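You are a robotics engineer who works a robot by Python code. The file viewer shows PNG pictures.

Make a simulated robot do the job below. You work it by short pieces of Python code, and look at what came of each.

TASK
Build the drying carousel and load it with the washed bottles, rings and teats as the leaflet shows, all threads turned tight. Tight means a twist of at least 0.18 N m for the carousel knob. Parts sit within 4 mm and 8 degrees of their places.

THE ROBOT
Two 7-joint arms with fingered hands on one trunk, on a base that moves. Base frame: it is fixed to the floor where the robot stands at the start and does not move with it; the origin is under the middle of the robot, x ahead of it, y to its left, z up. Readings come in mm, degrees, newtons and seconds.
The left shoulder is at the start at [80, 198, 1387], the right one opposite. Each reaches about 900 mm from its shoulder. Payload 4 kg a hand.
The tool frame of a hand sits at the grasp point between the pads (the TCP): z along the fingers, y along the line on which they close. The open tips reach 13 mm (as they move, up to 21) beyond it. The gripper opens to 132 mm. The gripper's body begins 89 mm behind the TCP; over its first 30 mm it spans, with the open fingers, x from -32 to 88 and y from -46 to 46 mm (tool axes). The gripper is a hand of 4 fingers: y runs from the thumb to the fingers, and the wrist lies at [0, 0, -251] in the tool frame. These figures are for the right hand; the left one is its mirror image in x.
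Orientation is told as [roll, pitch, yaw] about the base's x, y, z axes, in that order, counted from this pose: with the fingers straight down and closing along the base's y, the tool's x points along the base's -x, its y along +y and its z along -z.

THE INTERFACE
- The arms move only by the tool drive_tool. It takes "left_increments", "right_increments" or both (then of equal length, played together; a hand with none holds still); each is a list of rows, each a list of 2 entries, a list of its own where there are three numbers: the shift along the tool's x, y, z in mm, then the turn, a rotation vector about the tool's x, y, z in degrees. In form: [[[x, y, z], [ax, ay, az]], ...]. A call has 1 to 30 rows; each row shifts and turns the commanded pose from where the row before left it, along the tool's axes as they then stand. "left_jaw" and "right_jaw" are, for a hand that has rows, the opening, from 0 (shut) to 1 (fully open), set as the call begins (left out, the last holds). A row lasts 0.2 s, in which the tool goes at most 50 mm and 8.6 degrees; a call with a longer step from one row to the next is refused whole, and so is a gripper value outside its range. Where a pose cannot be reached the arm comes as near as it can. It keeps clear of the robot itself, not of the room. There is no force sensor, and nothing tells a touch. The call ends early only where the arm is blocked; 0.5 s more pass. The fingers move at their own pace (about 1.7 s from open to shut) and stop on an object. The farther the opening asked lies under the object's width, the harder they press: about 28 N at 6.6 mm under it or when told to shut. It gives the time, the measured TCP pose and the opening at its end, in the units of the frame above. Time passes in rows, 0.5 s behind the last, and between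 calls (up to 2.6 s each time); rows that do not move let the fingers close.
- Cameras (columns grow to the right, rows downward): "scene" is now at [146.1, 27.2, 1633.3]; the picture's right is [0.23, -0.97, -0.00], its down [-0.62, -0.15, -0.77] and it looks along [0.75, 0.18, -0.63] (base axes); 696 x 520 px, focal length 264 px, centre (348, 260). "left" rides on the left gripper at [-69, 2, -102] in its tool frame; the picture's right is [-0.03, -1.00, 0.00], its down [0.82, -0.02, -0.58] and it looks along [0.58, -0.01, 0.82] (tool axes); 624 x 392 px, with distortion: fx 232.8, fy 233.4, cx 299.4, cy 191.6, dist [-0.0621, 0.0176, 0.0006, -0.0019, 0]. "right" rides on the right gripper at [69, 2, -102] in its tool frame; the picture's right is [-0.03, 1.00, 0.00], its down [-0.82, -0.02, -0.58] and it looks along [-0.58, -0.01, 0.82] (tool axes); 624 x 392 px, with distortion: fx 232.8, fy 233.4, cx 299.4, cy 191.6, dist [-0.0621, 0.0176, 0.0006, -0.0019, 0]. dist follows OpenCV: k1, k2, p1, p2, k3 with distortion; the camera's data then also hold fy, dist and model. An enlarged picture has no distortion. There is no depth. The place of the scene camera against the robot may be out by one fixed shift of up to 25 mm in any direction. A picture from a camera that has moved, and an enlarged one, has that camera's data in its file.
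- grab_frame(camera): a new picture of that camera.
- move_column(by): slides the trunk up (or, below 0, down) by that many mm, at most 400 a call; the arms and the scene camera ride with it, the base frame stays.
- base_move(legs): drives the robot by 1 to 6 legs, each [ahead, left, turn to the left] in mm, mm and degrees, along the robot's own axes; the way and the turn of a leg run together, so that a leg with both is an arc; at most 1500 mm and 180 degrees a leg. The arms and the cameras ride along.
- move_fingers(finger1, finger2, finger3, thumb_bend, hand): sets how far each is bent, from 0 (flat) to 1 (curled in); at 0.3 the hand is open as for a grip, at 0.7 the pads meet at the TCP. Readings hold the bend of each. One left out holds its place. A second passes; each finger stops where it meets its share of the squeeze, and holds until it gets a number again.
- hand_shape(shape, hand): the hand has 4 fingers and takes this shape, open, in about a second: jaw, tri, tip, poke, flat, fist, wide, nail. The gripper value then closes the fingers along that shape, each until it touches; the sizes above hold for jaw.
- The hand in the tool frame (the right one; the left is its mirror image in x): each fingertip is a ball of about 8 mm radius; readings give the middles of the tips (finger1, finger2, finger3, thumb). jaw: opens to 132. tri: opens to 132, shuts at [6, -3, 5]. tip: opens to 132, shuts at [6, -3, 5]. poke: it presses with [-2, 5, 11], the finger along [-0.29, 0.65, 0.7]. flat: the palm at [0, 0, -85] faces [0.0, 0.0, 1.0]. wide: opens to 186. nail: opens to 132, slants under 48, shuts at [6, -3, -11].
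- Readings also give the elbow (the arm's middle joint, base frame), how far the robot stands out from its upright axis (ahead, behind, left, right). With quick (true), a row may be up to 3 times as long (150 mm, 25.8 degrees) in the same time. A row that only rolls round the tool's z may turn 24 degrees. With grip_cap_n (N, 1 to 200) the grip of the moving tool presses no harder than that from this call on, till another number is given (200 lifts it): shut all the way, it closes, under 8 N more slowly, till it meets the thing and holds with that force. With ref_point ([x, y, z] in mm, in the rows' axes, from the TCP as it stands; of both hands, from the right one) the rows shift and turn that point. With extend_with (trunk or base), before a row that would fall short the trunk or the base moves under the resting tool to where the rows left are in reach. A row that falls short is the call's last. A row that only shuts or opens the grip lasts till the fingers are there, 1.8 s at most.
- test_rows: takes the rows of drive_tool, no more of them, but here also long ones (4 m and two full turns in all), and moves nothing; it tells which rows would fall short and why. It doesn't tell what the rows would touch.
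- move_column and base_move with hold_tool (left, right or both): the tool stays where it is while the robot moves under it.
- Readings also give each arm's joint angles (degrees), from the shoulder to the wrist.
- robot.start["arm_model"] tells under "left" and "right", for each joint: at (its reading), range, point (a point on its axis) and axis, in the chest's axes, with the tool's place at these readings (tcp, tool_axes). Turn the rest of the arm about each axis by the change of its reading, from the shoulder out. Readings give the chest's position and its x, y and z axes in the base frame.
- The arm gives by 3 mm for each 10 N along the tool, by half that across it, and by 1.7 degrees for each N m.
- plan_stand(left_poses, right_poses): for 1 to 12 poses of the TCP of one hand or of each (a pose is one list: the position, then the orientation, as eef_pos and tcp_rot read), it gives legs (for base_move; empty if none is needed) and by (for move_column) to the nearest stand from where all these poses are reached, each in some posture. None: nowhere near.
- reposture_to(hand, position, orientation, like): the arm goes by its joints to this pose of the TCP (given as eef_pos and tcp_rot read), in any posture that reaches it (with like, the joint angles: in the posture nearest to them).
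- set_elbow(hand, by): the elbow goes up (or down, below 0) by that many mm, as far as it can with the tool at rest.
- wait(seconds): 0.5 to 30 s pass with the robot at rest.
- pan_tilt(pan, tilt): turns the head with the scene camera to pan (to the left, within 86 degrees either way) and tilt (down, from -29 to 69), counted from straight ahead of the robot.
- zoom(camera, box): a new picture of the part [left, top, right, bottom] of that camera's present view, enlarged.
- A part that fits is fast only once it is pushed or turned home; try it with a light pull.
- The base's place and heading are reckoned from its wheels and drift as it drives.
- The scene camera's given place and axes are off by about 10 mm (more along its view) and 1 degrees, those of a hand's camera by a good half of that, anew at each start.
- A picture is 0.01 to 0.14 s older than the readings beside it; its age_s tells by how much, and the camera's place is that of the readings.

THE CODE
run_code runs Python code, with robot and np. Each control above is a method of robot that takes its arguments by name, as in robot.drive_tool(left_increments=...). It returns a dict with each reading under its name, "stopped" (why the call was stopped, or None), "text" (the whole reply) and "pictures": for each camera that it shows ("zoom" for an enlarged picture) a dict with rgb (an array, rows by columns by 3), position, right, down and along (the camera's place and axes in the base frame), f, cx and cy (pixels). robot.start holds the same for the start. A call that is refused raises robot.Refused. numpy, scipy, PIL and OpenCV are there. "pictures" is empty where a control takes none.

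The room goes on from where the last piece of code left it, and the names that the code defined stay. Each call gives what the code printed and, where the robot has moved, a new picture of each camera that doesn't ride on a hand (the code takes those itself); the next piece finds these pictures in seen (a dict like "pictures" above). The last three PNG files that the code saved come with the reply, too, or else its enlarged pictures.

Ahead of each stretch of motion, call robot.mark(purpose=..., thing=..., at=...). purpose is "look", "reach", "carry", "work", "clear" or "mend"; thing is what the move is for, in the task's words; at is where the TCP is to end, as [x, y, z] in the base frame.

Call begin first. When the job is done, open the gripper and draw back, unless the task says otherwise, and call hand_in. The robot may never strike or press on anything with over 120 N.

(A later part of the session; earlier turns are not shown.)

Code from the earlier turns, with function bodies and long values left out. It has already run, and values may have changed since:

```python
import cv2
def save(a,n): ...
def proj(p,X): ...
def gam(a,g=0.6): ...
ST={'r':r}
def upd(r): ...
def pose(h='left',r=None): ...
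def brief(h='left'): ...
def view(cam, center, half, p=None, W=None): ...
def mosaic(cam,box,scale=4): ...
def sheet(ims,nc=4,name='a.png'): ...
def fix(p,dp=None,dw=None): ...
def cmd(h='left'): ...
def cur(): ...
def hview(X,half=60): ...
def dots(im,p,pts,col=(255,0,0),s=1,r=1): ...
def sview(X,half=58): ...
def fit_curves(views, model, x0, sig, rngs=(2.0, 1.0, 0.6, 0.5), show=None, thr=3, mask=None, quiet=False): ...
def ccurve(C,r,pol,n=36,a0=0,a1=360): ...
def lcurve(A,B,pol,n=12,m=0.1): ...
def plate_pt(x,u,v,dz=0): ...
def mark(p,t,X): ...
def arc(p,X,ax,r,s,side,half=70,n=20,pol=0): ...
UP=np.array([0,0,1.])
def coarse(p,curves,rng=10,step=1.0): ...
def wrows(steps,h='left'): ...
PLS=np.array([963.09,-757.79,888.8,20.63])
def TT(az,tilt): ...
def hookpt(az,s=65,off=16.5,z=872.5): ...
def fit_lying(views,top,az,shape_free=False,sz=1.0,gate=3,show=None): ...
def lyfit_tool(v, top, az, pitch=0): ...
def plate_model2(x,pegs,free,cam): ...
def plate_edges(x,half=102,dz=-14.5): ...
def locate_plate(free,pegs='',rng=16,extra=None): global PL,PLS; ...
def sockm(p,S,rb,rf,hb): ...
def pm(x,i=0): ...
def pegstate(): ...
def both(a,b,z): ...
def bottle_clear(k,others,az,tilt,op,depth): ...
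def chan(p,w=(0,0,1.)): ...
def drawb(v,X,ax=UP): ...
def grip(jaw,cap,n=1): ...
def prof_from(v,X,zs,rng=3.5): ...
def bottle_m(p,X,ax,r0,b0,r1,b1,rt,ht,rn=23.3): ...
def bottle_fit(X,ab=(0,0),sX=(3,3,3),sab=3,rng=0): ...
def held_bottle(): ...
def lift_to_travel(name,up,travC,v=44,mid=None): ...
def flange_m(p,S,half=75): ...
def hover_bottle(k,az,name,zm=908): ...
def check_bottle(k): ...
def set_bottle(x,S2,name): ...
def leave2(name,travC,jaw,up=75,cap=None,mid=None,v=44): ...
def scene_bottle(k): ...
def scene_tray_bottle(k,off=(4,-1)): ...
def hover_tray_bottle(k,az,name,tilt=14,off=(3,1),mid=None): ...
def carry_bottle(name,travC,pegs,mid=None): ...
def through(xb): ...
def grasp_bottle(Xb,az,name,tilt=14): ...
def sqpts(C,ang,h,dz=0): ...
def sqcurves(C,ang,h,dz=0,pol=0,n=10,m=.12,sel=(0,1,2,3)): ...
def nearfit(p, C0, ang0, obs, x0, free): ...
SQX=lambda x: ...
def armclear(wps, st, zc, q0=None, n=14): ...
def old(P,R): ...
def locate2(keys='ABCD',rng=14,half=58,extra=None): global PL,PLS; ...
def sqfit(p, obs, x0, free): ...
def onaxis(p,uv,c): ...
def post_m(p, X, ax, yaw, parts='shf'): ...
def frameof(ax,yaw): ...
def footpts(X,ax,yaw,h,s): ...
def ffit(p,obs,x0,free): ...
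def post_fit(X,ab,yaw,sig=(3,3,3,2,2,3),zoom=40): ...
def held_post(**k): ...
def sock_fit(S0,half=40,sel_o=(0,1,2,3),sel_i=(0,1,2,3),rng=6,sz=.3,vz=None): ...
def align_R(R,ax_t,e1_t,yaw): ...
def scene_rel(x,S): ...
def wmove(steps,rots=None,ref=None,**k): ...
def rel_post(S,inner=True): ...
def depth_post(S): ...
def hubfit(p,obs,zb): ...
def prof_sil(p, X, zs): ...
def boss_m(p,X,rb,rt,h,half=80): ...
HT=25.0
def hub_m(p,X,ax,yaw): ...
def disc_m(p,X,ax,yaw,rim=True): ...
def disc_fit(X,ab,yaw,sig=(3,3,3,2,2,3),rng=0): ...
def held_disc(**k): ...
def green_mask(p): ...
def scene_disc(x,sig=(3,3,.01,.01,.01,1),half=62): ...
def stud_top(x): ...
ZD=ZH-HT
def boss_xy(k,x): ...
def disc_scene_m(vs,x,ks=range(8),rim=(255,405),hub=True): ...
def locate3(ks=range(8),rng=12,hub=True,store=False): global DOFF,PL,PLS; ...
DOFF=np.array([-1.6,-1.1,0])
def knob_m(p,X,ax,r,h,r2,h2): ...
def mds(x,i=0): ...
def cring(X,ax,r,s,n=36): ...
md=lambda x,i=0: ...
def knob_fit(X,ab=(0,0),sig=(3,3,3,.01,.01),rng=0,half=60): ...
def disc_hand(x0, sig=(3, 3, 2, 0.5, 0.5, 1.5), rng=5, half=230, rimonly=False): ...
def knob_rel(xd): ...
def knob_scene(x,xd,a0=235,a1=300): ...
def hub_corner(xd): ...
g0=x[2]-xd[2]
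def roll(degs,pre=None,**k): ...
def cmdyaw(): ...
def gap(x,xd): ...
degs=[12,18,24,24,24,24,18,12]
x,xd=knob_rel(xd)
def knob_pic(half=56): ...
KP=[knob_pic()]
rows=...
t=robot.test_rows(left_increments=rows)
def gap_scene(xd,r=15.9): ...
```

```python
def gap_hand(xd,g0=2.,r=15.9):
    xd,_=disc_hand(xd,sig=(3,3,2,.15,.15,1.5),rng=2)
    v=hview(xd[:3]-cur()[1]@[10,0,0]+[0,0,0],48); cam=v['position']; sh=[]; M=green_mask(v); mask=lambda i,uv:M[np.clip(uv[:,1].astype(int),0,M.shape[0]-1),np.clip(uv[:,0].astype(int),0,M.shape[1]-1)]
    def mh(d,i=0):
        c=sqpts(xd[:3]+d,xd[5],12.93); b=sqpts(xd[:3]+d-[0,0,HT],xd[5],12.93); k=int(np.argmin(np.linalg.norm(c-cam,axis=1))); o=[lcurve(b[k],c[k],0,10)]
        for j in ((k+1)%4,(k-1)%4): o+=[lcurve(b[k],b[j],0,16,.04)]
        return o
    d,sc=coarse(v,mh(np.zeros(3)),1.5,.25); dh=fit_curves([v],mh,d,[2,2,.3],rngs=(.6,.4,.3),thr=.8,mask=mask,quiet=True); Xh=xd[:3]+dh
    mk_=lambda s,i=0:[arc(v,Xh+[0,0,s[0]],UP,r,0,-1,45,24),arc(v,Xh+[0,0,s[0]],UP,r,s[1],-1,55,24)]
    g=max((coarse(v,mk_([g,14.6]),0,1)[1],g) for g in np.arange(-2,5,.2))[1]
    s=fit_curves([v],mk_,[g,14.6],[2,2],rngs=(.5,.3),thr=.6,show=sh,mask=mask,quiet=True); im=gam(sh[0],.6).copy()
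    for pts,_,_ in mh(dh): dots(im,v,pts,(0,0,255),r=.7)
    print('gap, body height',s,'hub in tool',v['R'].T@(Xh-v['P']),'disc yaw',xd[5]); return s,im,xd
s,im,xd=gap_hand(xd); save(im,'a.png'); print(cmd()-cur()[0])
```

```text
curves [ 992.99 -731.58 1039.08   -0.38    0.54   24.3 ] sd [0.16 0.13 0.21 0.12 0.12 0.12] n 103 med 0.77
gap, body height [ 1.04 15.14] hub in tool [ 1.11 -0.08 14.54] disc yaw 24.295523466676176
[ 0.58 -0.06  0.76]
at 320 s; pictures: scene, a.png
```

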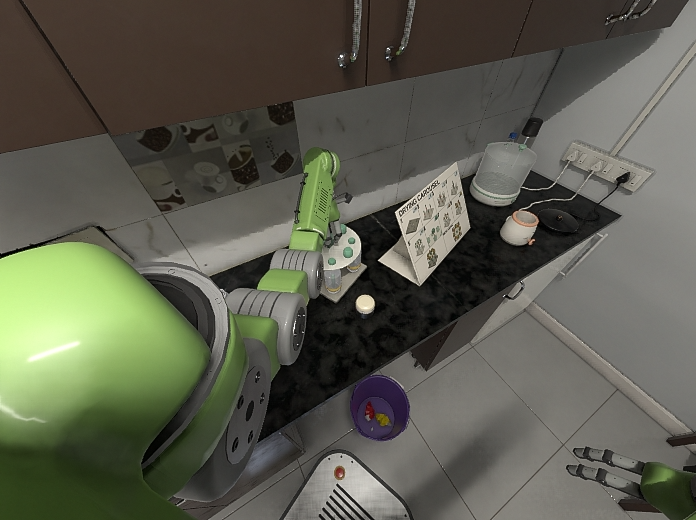

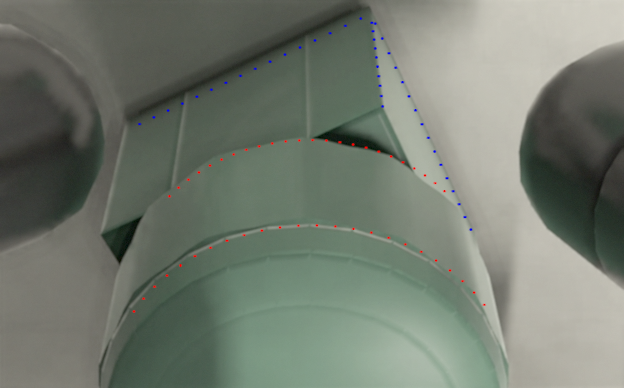

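```python
def gap_hand(xd,r=15.9,refit=True):
    if refit: xd,_=disc_hand(xd,sig=(3,3,2,.15,.15,1.5),rng=2)
    v=hview(xd[:3]-cur()[1]@[10,0,0]+[0,0,0],48); cam=v['position']; sh=[]; M=green_mask(v); mask=lambda i,uv:M[np.clip(uv[:,1].astype(int),0,M.shape[0]-1),np.clip(uv[:,0].astype(int),0,M.shape[1]-1)]
    def mh(d,i=0):
        c=sqpts(xd[:3]+d,xd[5],12.93); b=sqpts(xd[:3]+d-[0,0,HT],xd[5],12.93); k=int(np.argmin(np.linalg.norm(c-cam,axis=1))); o=[lcurve(b[k],c[k],0,10)]
        for j in ((k+1)%4,(k-1)%4): o+=[lcurve(c[k],c[k]+(c[j]-c[k])*.24,0,10,.1),lcurve(c[j],c[j]+(c[k]-c[j])*.13,0,6,.1),lcurve(b[j],c[j],0,8)]
        return o
    d,sc=coarse(v,mh(np.zeros(3)),1.5,.15); dh=fit_curves([v],mh,d,[2,2,.05],rngs=(.4,.3,.2),thr=.8,mask=mask,quiet=True); Xh=xd[:3]+dh
    mk_=lambda s,i=0:[arc(v,Xh+[0,0,s[0]],UP,r,0,-1,45,24),arc(v,Xh+[0,0,s[0]],UP,r,s[1],-1,55,24)]
    g=max((coarse(v,mk_([g,15.1]),0,1)[1],g) for g in np.arange(-2,5,.2))[1]
    s=fit_curves([v],mk_,[g,15.1],[2,2],rngs=(.5,.3),thr=.6,show=sh,mask=mask,quiet=True); im=gam(sh[0],.6).copy()
    for pts,_,_ in mh(dh): dots(im,v,pts,(0,0,255),r=.7)
    print('gap, body height',s,'hub in tool',v['R'].T@(Xh-v['P']),'disc yaw',xd[5]); return s,im,xd
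s,im,xd=gap_hand(xd); save(im,'a.png'); GP=[im]
```

```text
curves [ 993.   -731.55 1039.05   -0.37    0.54   24.24] sd [0.17 0.13 0.22 0.13 0.12 0.13] n 100 med 0.76
gap, body height [ 3.55 15.05] hub in tool [ 0.11  0.06 14.57] disc yaw 24.24489743400307
at 320 s; pictures: a.png
```

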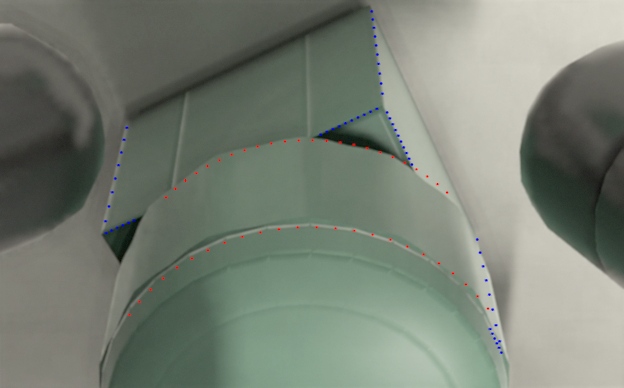

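```python
def knob_pic(half=62):
    return fix(view('left',(302,176),half))
def state(tag=''):
    r=ST['r']; P,R=pose(); tp=np.array(robot.test_rows(left_increments=[[[0,0,0],[0,0,0]]])['left fingertips at the last pose, as now bent (base frame)'])
    print(tag,'yaw',r['left_tcp_rot'],'want',round((YAW+180)%360-180,1),'tips',r['left_fingertips'],'cmd-meas',cmd()-cur()[0])
YAW=-95.05-168-156+326; print(YAW)
grip(0.0,14); KP=[knob_pic()]; state()
roll([12,18,24,24,24,24,24,12],pre=[0,0,-.8]); YAW-=162; state(); KP.append(knob_pic()); sheet([gam(k['rgb'],.6) for k in KP],2,'b.png')
```

```text
-93.05000000000001
grip 322.0 7.8 [[-17.8, 11.9, 5.2], [17.9, 9.8, 4.8], [18.1, -8.7, 4.2], [-18.8, -10.7, 4.8]]
 yaw [-0.4, 0.0, -93.3] want -93.1 tips [[-17.8, 11.9, 5.2], [17.9, 9.8, 4.8], [18.1, -8.7, 4.2], [-18.8, -10.7, 4.8]] cmd-meas [-0.33  0.34  0.96]
t 324.5 pos [992.4, -733.5, 1052.2] rot [0.7, -0.4, 105.2] w 6.7 q [29.7, 41.9, 22.9, 42.4, 128.3, 137.6, 0.9] elb [755.2, -547.8, 1249.9] base [324.5, -374.0, -67.6] chestz 1414.7
 yaw [0.7, -0.4, 105.2] want 104.9 tips [[-17.6, 12.7, 4.9], [18.3, 4.6, 2.2], [17.8, -7.8, 3.8], [-21.2, -7.3, 3.0]] cmd-meas [1.97 2.15 1.03]
at 325 s; pictures: scene, b.png
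```

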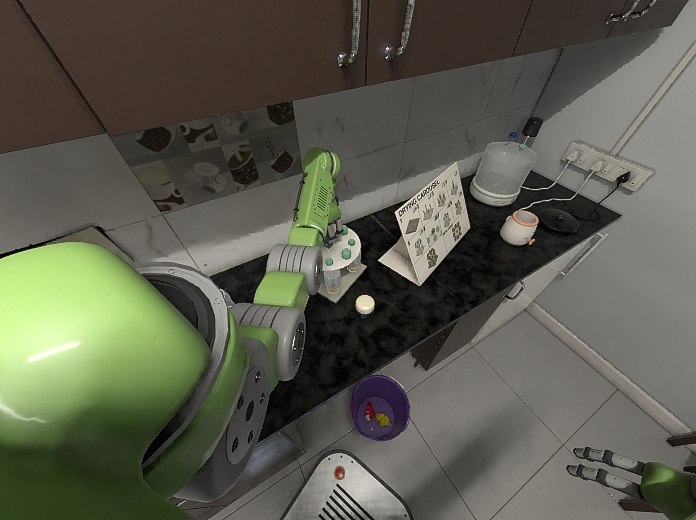

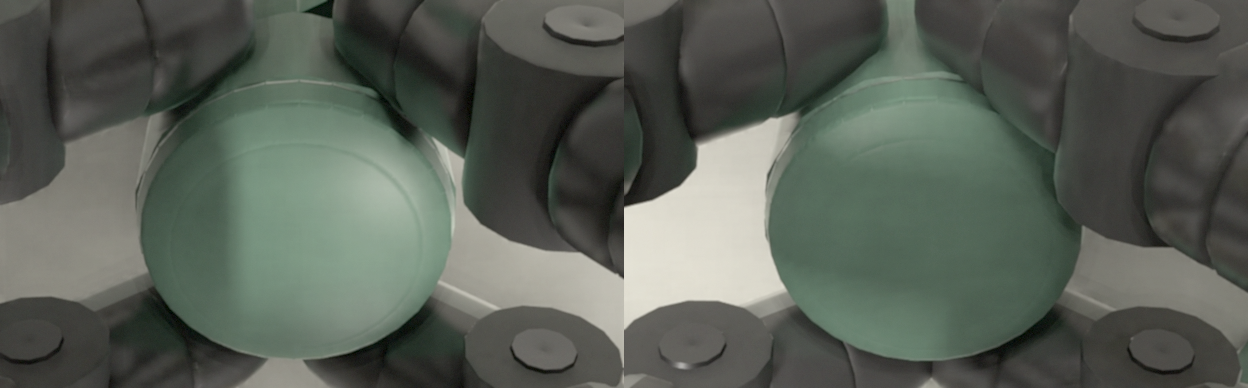

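```python
PLS0=PLS.copy(); x,xd2=knob_rel(xd); gap(x,xd2)
im=locate3(ks=(3,4,5,6),hub=False,rng=3); print(PLS-PLS0); i2=locate2('CD',rng=3); print(PLS-PLS0); PLS=PLS0.copy(); PL=PLS+[1.2,-1.2,0,0]; sheet([im,i2],2,'b.png')
```

```text
curves [ 994.23 -735.05 1037.05   -0.21    0.21] sd [0.2  0.36 0.42 0.59 0.56] n 72 med 0.55
knob base in tool [ 1.55 -0.86 14.1 ] [-0.01  0.01 -1.  ]
curves [ 993.4  -733.7  1038.67   -0.3     0.64   22.33] sd [0.32 0.24 0.3  0.25 0.35 0.17] n 52 med 0.58
knob - hub top [ 0.83 -1.35 -1.62] cmd-meas [1.97 2.15 1.03]
gap 1.0 side 0.45 disc yaw 22.33
curves [ 991.65 -732.84   21.86] sd [0.18 0.15 0.15] n 155 med 0.81
coarse [-1.  2.  0.] 2.38 PLS [ 993.35 -731.94  888.8    21.96]
[-0.46  0.38  0.   -1.93]
coarse [ 0. -2.  0.] 4.300281277504588
curves [ 990.8  -732.19  888.8    22.91] sd [0.13 0.16 0.05 0.11] n 254 med 0.5
PLS [ 992.9  -731.89  888.8    23.41]
[-0.9   0.42  0.   -0.49]
at 325 s; pictures: scene, a.png, b.png
```

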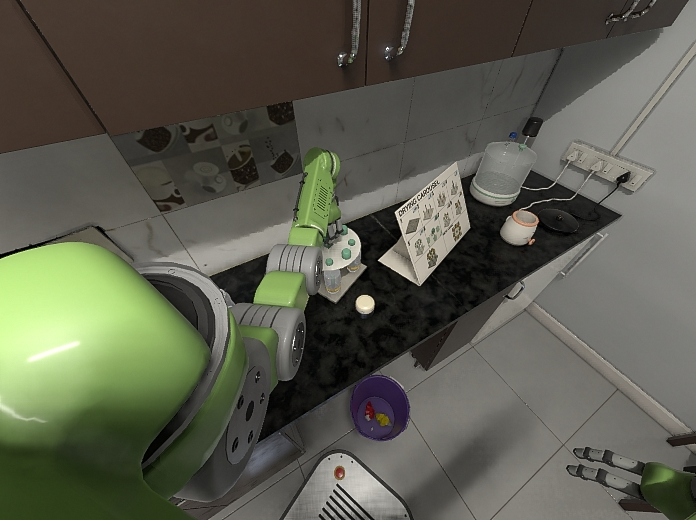

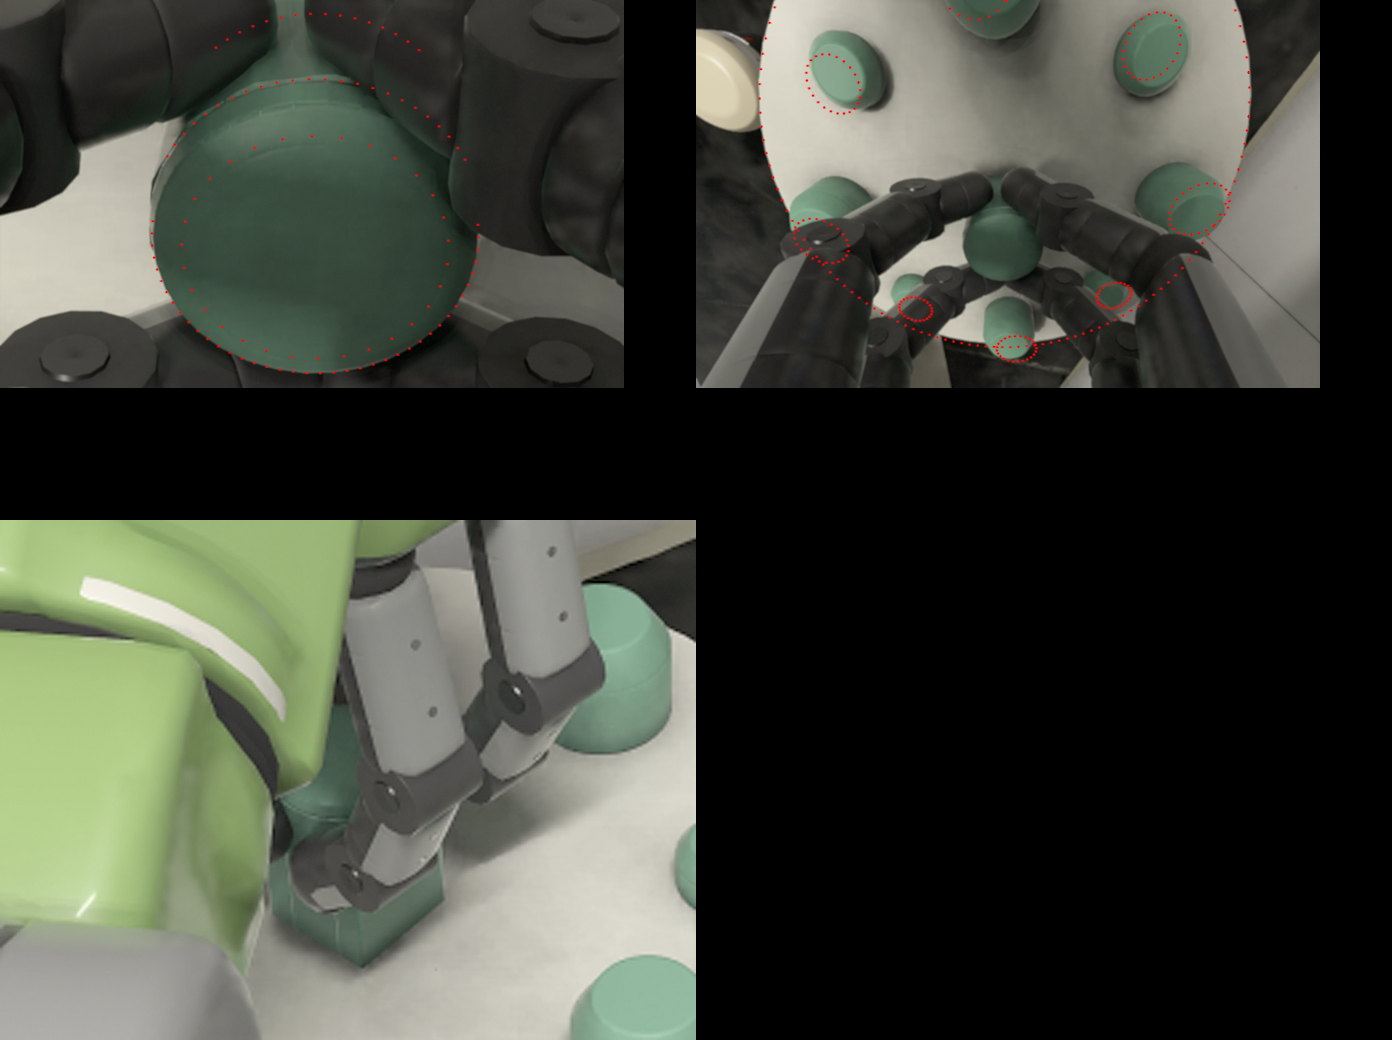

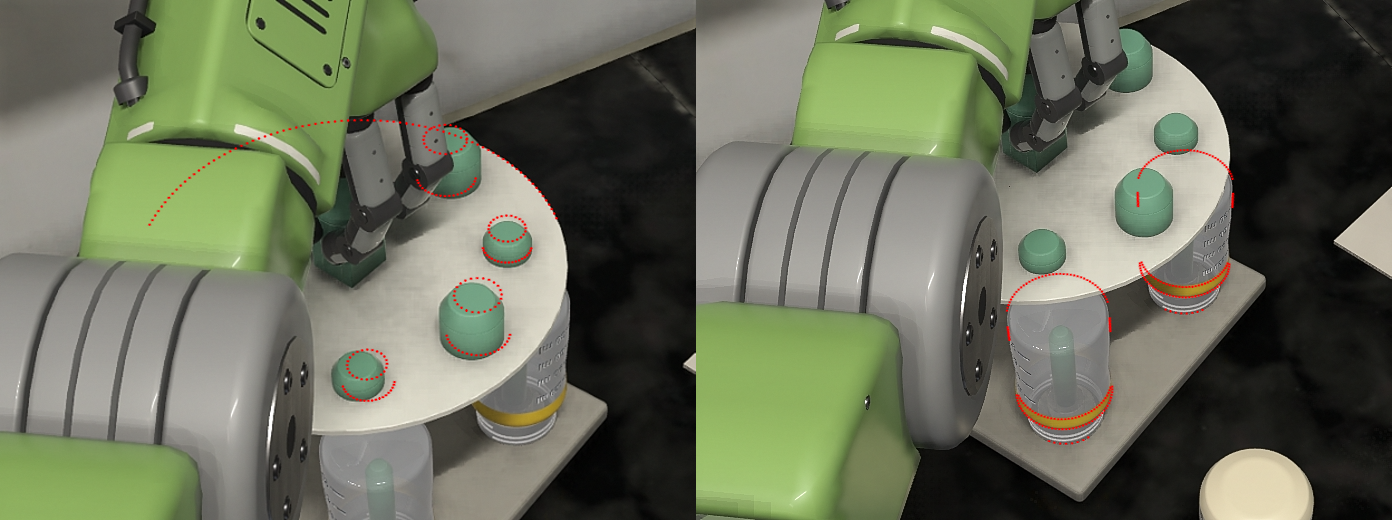

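```python
def disc_scene(ks=range(8),hub=False,yr=(-9,3),x0=None):
    vs=sview(np.r_[PLS[:2],ZD],52); sh=[]; g=cv2.GaussianBlur(vs['rgb'],(0,0),1).astype(float)
    M=cv2.dilate(((g[...,1]-g[...,2])>35).astype(np.uint8),np.ones((9,9),np.uint8))==0
    x0=np.r_[PLS[:2],PLS[3]]+DOFF if x0 is None else x0; md=lambda x,i=0:disc_scene_m(vs,x,ks,hub=hub)
    sc,d,a=max(((lambda o:(o[1],tuple(o[0]),a))(coarse(vs,md(x0+[0,0,a]),2,1.))) for a in np.arange(yr[0],yr[1]+.1,.5))
    x=fit_curves([vs],md,x0+[d[0],d[1],a],[3,3,2],rngs=(1.2,.8,.5),thr=1.2,show=sh,mask=lambda i,uv:M[np.clip(uv[:,1].astype(int),0,519),np.clip(uv[:,0].astype(int),0,695)])
    print('disc vs start',x-x0); return x,sh[0]
y,im=disc_scene((3,4,5,6)); xd2,i2=disc_hand(xd+[0,0,0,0,0,y[2]-PLS[3]],rng=2); sheet([im,i2],2)
vs=sview(PLS[:3]+[-100,0,-14],40); vh=hview(xd[:3]-cur()[1]@[10,0,0],40); sheet([vs['rgb'],gam(vh['rgb'],.55)],2,'b.png')
```

```text
curves [ 991.72 -732.71   18.78] sd [0.12 0.13 0.1 ] n 202 med 0.45
disc vs start [-0.39  0.51 -5.02]
curves [ 993.3  -733.17 1038.54   -0.07    0.08   18.86] sd [0.2  0.17 0.23 0.21 0.25 0.12] n 104 med 0.85
at 325 s; pictures: a.png, b.png
```

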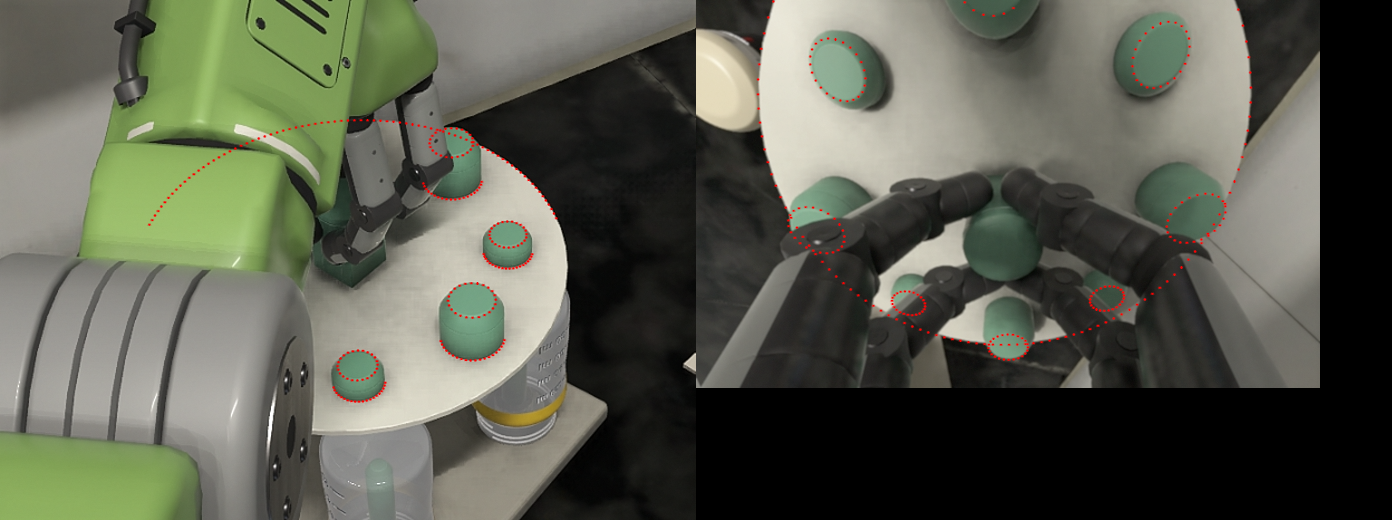

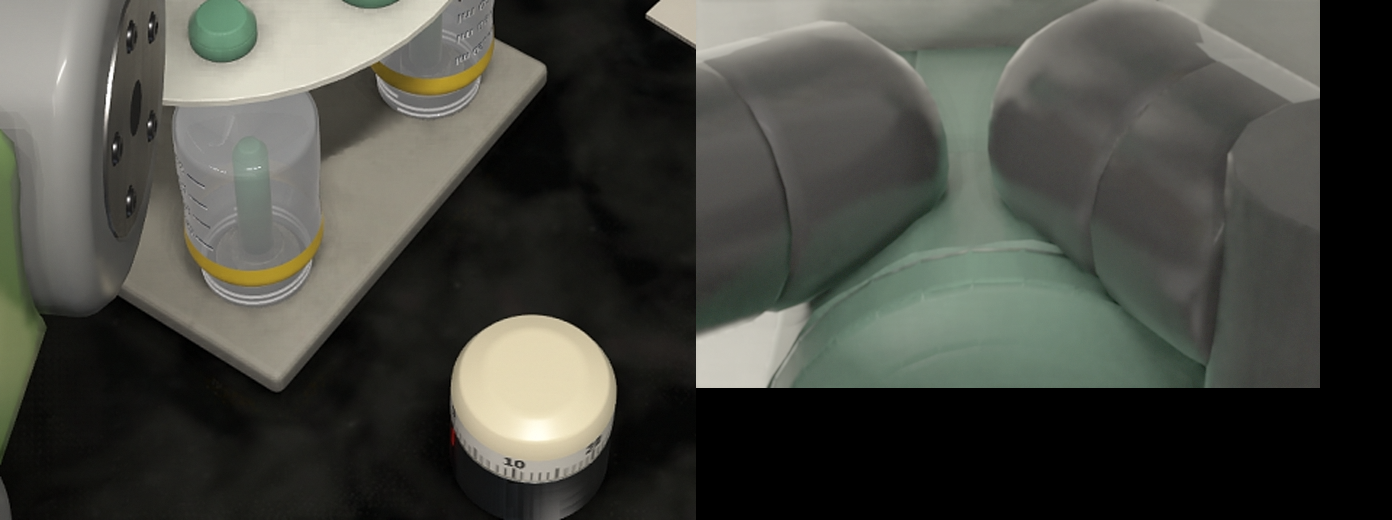

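```python
def plate_scene():
    vs=sview(PLS[:3]+[-70,-20,-14],48); sh=[]
    def md(x,i=0):
        c=[plate_pt(np.r_[x[:2],888.8,x[2]],a*102,b*102,-14.5) for a,b in ((1,1),(1,-1),(-1,-1),(-1,1))]
        return [lcurve(c[2]-[0,0,11],c[3]-[0,0,11],0,40,.06),lcurve(c[3]-[0,0,11],c[3]+(c[0]-c[3])*.3-[0,0,11],0,16),lcurve(c[2],c[2]+(c[1]-c[2])*.15,0,8,.25)]
    x0=np.r_[PLS[:2]-[2.1,.3],PLS[3]-.5]; x=fit_curves([vs],md,x0,[3,3,2],rngs=(3,1.5,.8),thr=2,show=sh); return x,sh[0]
def raw_hand(): return robot.grab_frame(camera='left')['pictures']['left']
pl0,ip=plate_scene(); H0=raw_hand(); KP=[knob_pic()]
grip(0.0,26); roll([4,4,4]); YAW-=12; state(); H1=raw_hand(); KP.append(knob_pic())
y,im=disc_scene((3,4,5,6)); pl1,ip=plate_scene(); print('plate',pl1-pl0); sheet([gam(k['rgb'],.6) for k in KP]+[ip],2,'b.png')
```

```text
curves [ 992.51 -732.87   22.85] sd [0.16 0.26 0.14] n 59 med 0.17
grip 325.1 6.0 [[-18.5, 10.0, 4.0], [18.3, 4.6, 2.2], [17.8, -5.2, 4.4], [-21.1, -5.6, 1.7]]
t 326.1 pos [991.6, -733.4, 1050.4] rot [0.4, -0.1, 92.6] w 4.5 q [29.7, 40.2, 25.3, 41.6, 128.5, 136.9, -11.1] elb [752.2, -542.4, 1247.1] base [324.6, -374.0, -67.6] chestz 1414.7
 yaw [0.4, -0.1, 92.6] want 92.9 tips [[-18.0, 9.7, 3.8], [18.1, 1.5, 2.0], [18.1, -4.4, 3.0], [-21.1, -5.3, 1.4]] cmd-meas [2.34 1.54 1.92]
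curves [ 992.   -732.28   19.11] sd [0.13 0.13 0.11] n 204 med 0.47
disc vs start [-0.11  0.94 -4.69]
curves [ 992.85 -732.5    22.92] sd [0.16 0.26 0.14] n 59 med 0.09
plate [0.34 0.37 0.07]
at 326 s; pictures: scene, b.png
```

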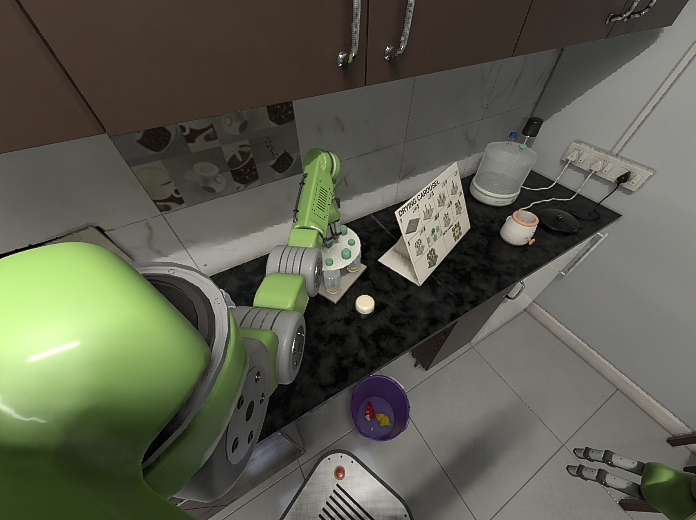

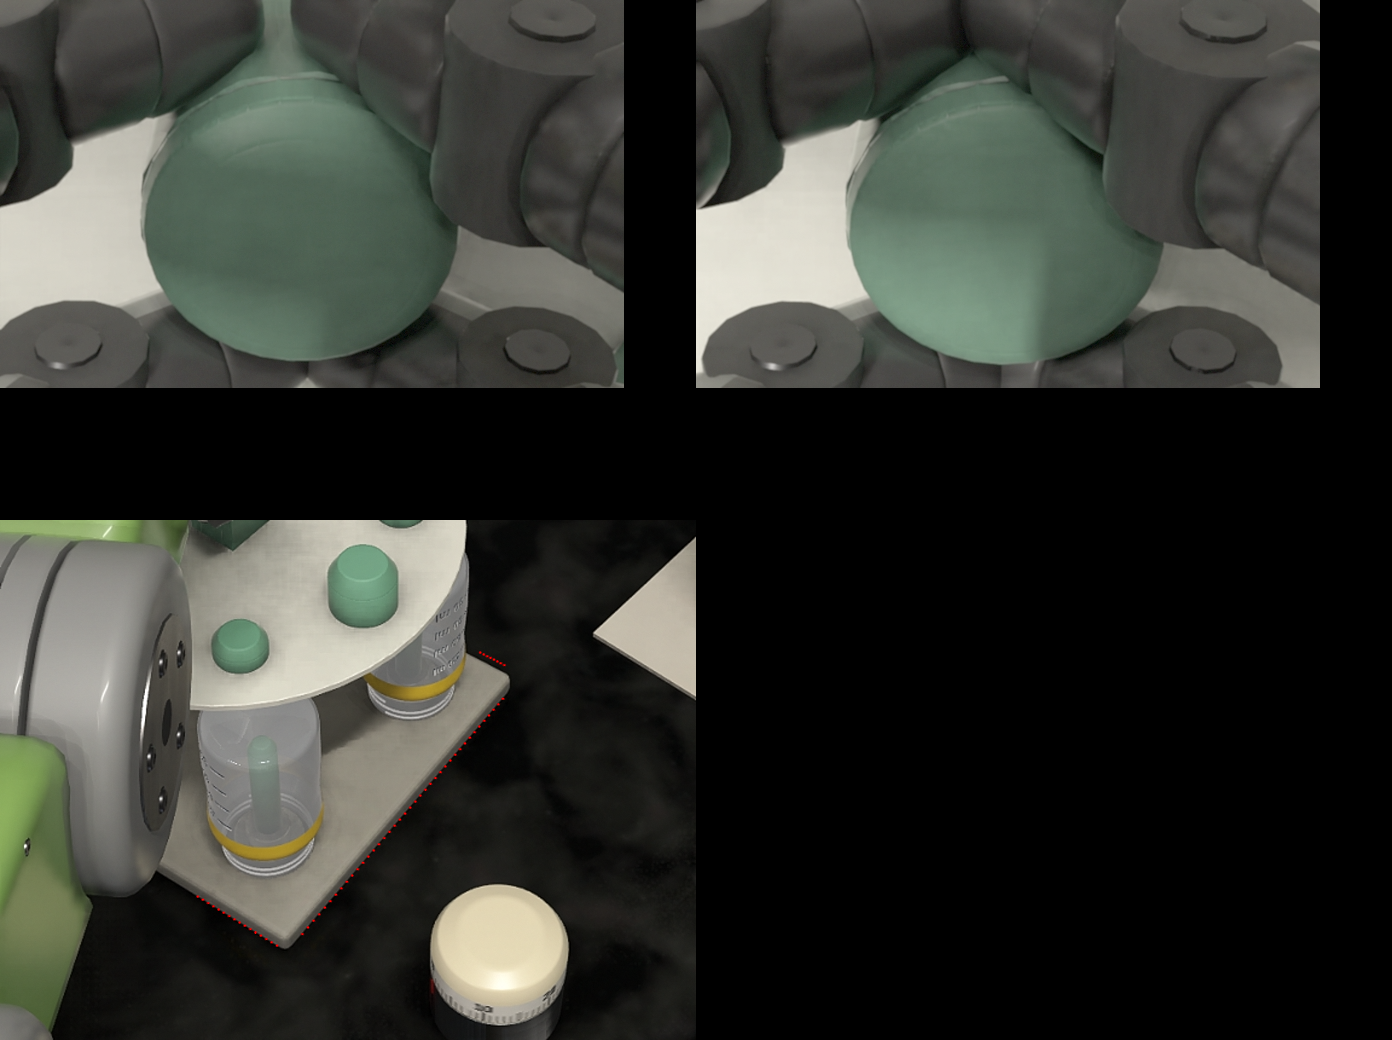

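```python
def hand_mos(): return fix(mosaic('left',[12,8,612,384],2))
M1=hand_mos(); R1=ST['r']
grip(0.23,26); state(); M2=hand_mos(); brief()
y,im=disc_scene((3,4,5,6)); xd[5]=y[2]+.4; s,ig,xd=gap_hand(xd); GP.append(ig); sheet([gam(M1['rgb'],.6),gam(M2['rgb'],.6)],1,'a.png'); sheet(GP+[gam(knob_pic()['rgb'],.6)],2,'b.png')
```

```text
grip 327.4 30.8 [[-18.3, 17.0, 3.5], [18.0, 18.3, 3.9], [18.7, -20.3, 4.9], [-20.1, -24.5, 4.4]]
 yaw [0.2, -0.1, 92.7] want 92.9 tips [[-18.3, 17.0, 3.5], [18.0, 18.3, 3.9], [18.7, -20.3, 4.9], [-20.1, -24.5, 4.4]] cmd-meas [ 0.46  0.66 -0.59]
t 327.4 pos [994.5, -732.2, 1052.6] rot [0.2, -0.1, 92.7] w 30.8 q [29.7, 40.8, 25.1, 41.3, 128.5, 136.8, -11.1] elb [755.8, -544.2, 1252.3] base [324.6, -374.0, -67.5] chestz 1414.7
curves [ 992.08 -733.31   14.39] sd [0.19 0.19 0.15] n 126 med 0.86
disc vs start [-0.03 -0.09 -9.41]
curves [ 994.34 -730.69 1039.85   -0.35    0.53   14.71] sd [0.32 0.27 0.59 0.15 0.15 0.25] n 31 med 0.76
gap, body height [ 3.02 15.31] hub in tool [ 0.34 -1.37 14.09] disc yaw 14.70917872748503
at 327 s; pictures: scene, a.png, b.png
```

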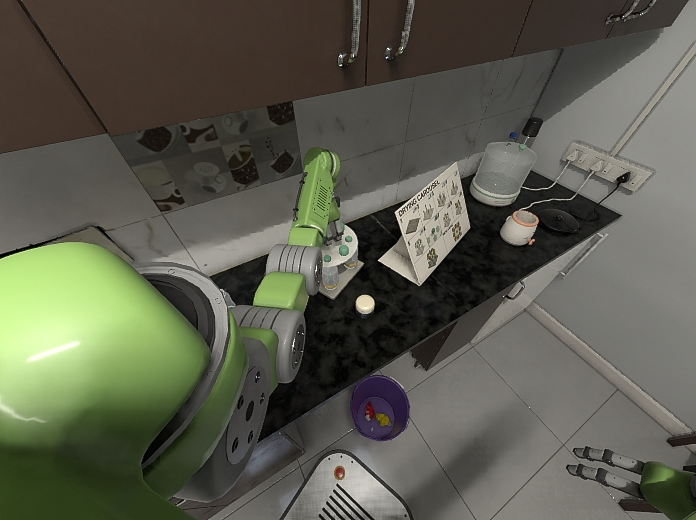

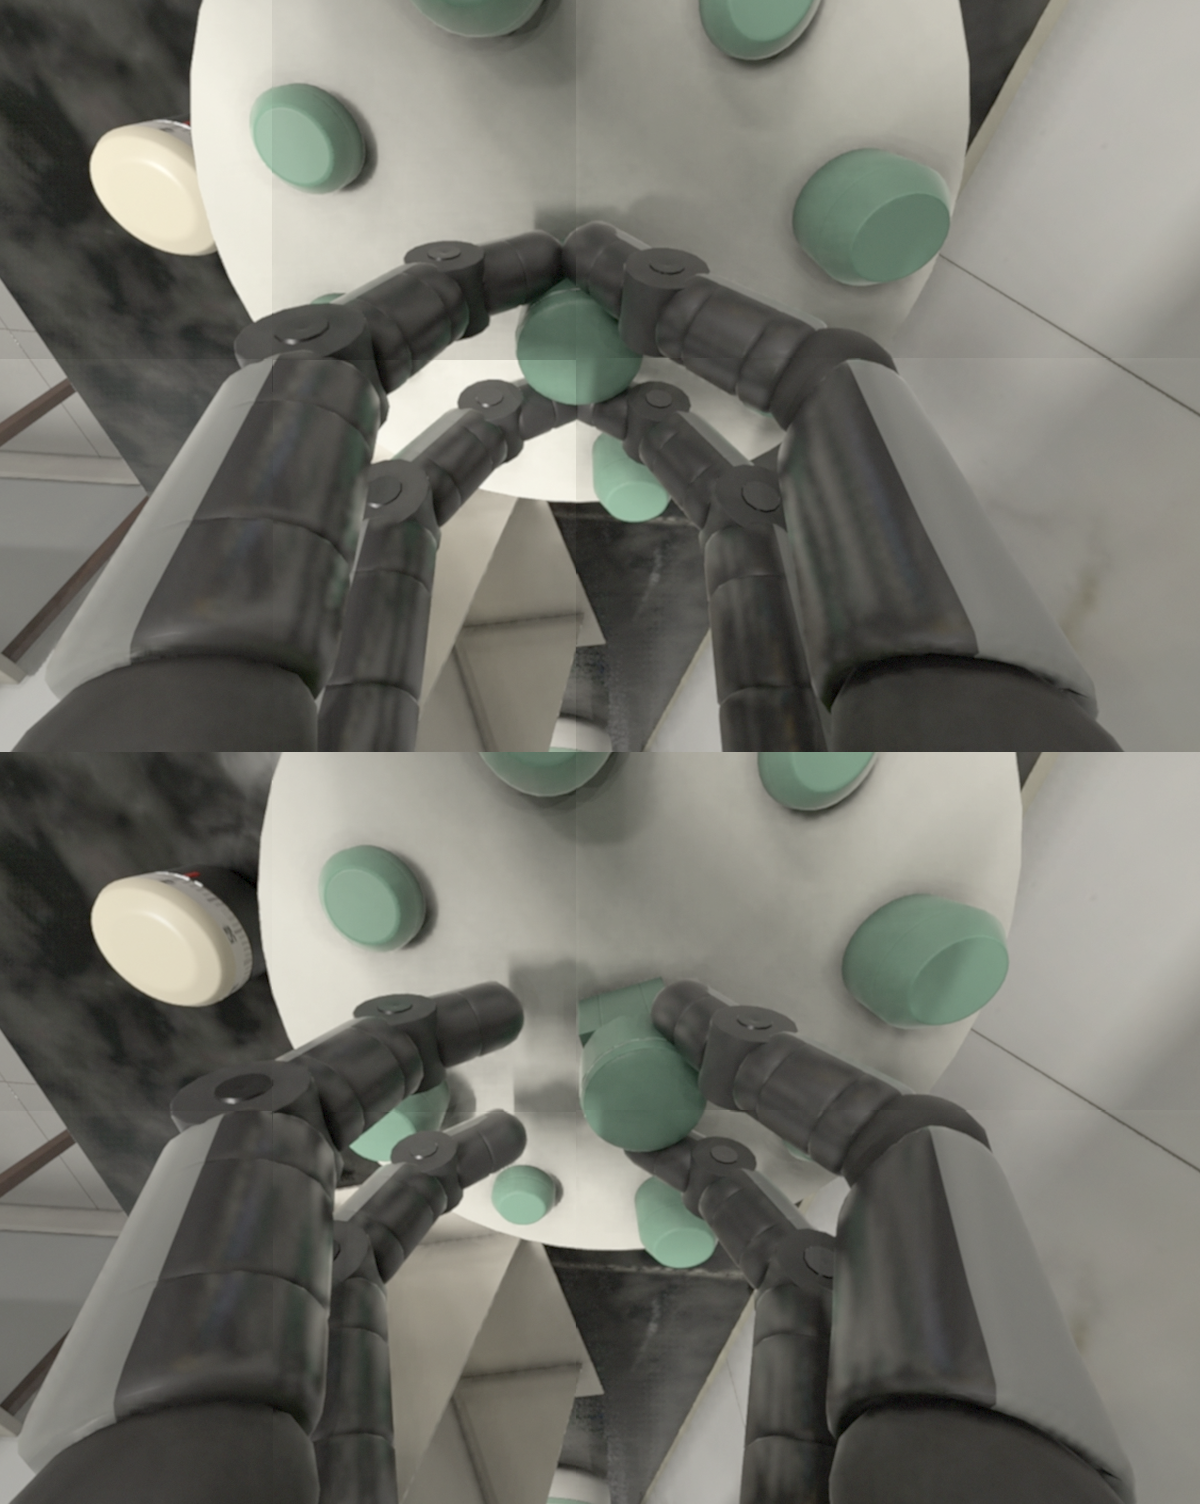

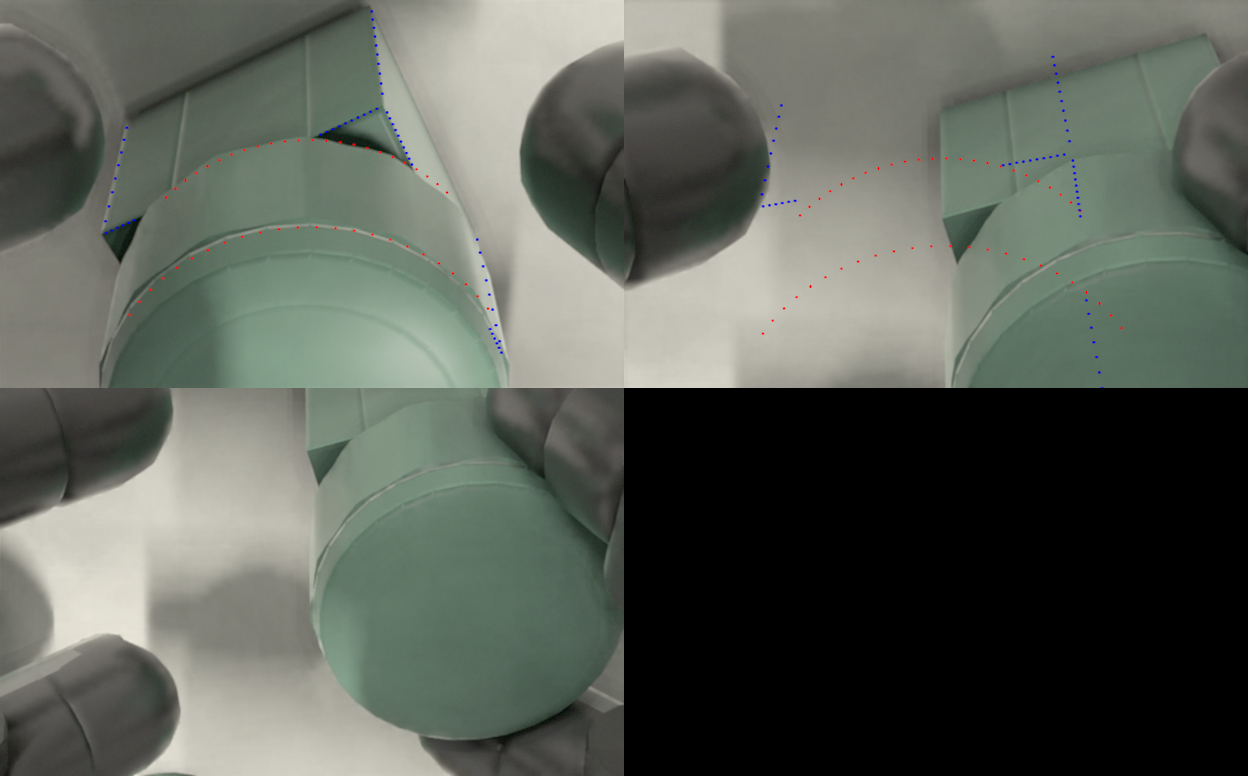

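```python
vs=sview(PLS[:3]+[0,0,40],62); im=vs['rgb'].copy(); xs0=PLS-[2.1,.3,0,.5]
c=[plate_pt(np.r_[pl1[:2],888.8,pl1[2]],a*102,b*102,-25.5) for a,b in ((1,1),(1,-1),(-1,-1),(-1,1))]
for i in range(4): dots(im,vs,lcurve(c[i],c[(i+1)%4],0,30,0)[0],r=.6)
v2=sview(np.r_[PLS[:2],1045],18); sheet([im,gam(v2['rgb'],.7)],2); print(ST['r']['left_fingertips'],ST['r']['left_bend'])
```

```text
[[-18.3, 17.0, 3.5], [18.0, 18.3, 3.9], [18.7, -20.3, 4.9], [-20.1, -24.5, 4.4]] [0.65, 0.64, 0.62, 0.6]
at 327 s; pictures: a.png
```

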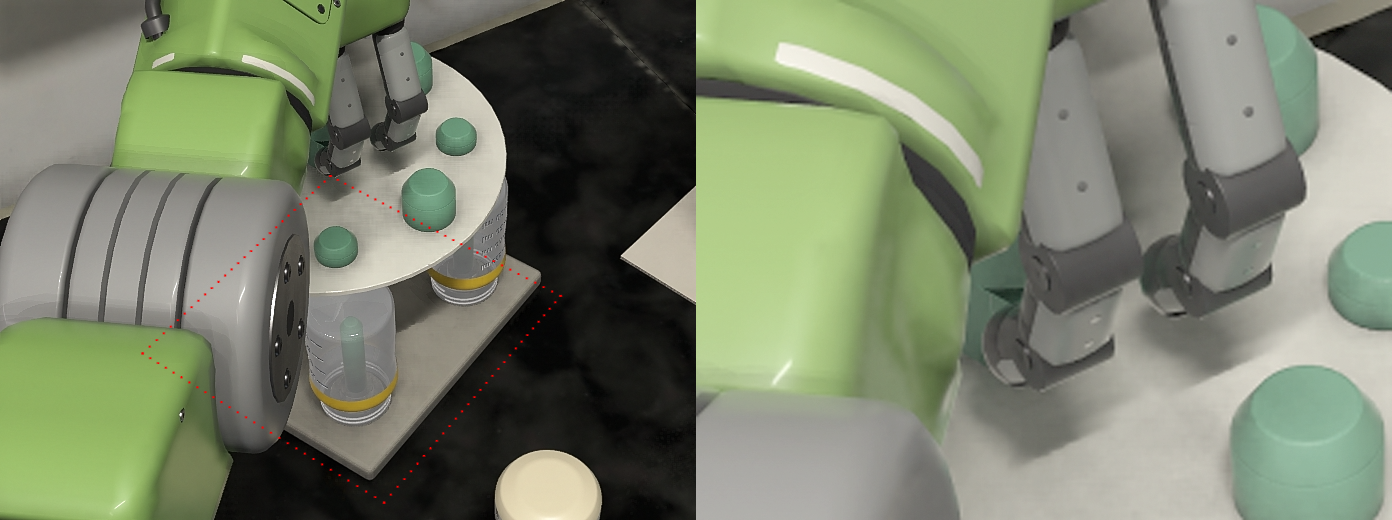

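```python
PLS_before=PLS.copy(); PLS=PLS+[16,1,0,0]; PL=PLS+[1.2,-1.2,0,0]
i2=locate2('CD',rng=8); print('moved',PLS-PLS_before); pl2,ip=plate_scene(); print('plate',pl2-pl1)
y,im=disc_scene((3,4,5,6)); xd=np.r_[y[:2]+[1.5,-.5],1038.8,0,0,y[2]+.2]; s,ig,xd=gap_hand(xd); GP[1]=ig; sheet([i2,ip,im],2); sheet(GP,2,'b.png')
```

```text
coarse [2. 1. 0.] 4.517664962746374
curves [1009.34 -730.74  888.8    23.64] sd [0.13 0.18 0.05 0.11] n 255 med 0.81
PLS [1011.44 -730.44  888.8    24.14]
moved [17.63  1.88  0.    0.24]
curves [1010.18 -731.72   23.49] sd [0.16 0.26 0.14] n 59 med 0.17
plate [17.33  0.77  0.57]
curves [1008.98 -731.46   20.6 ] sd [0.13 0.13 0.11] n 198 med 0.48
disc vs start [-0.76 -0.11 -3.45]
curves [1011.28 -730.59 1038.79   -0.02   -0.09   20.97] sd [0.15 0.12 0.18 0.11 0.12 0.11] n 119 med 0.5
gap, body height [ 2.98 15.36] hub in tool [ -0.25 -17.44  15.1 ] disc yaw 20.973025665736117
at 327 s; pictures: a.png, b.png
```

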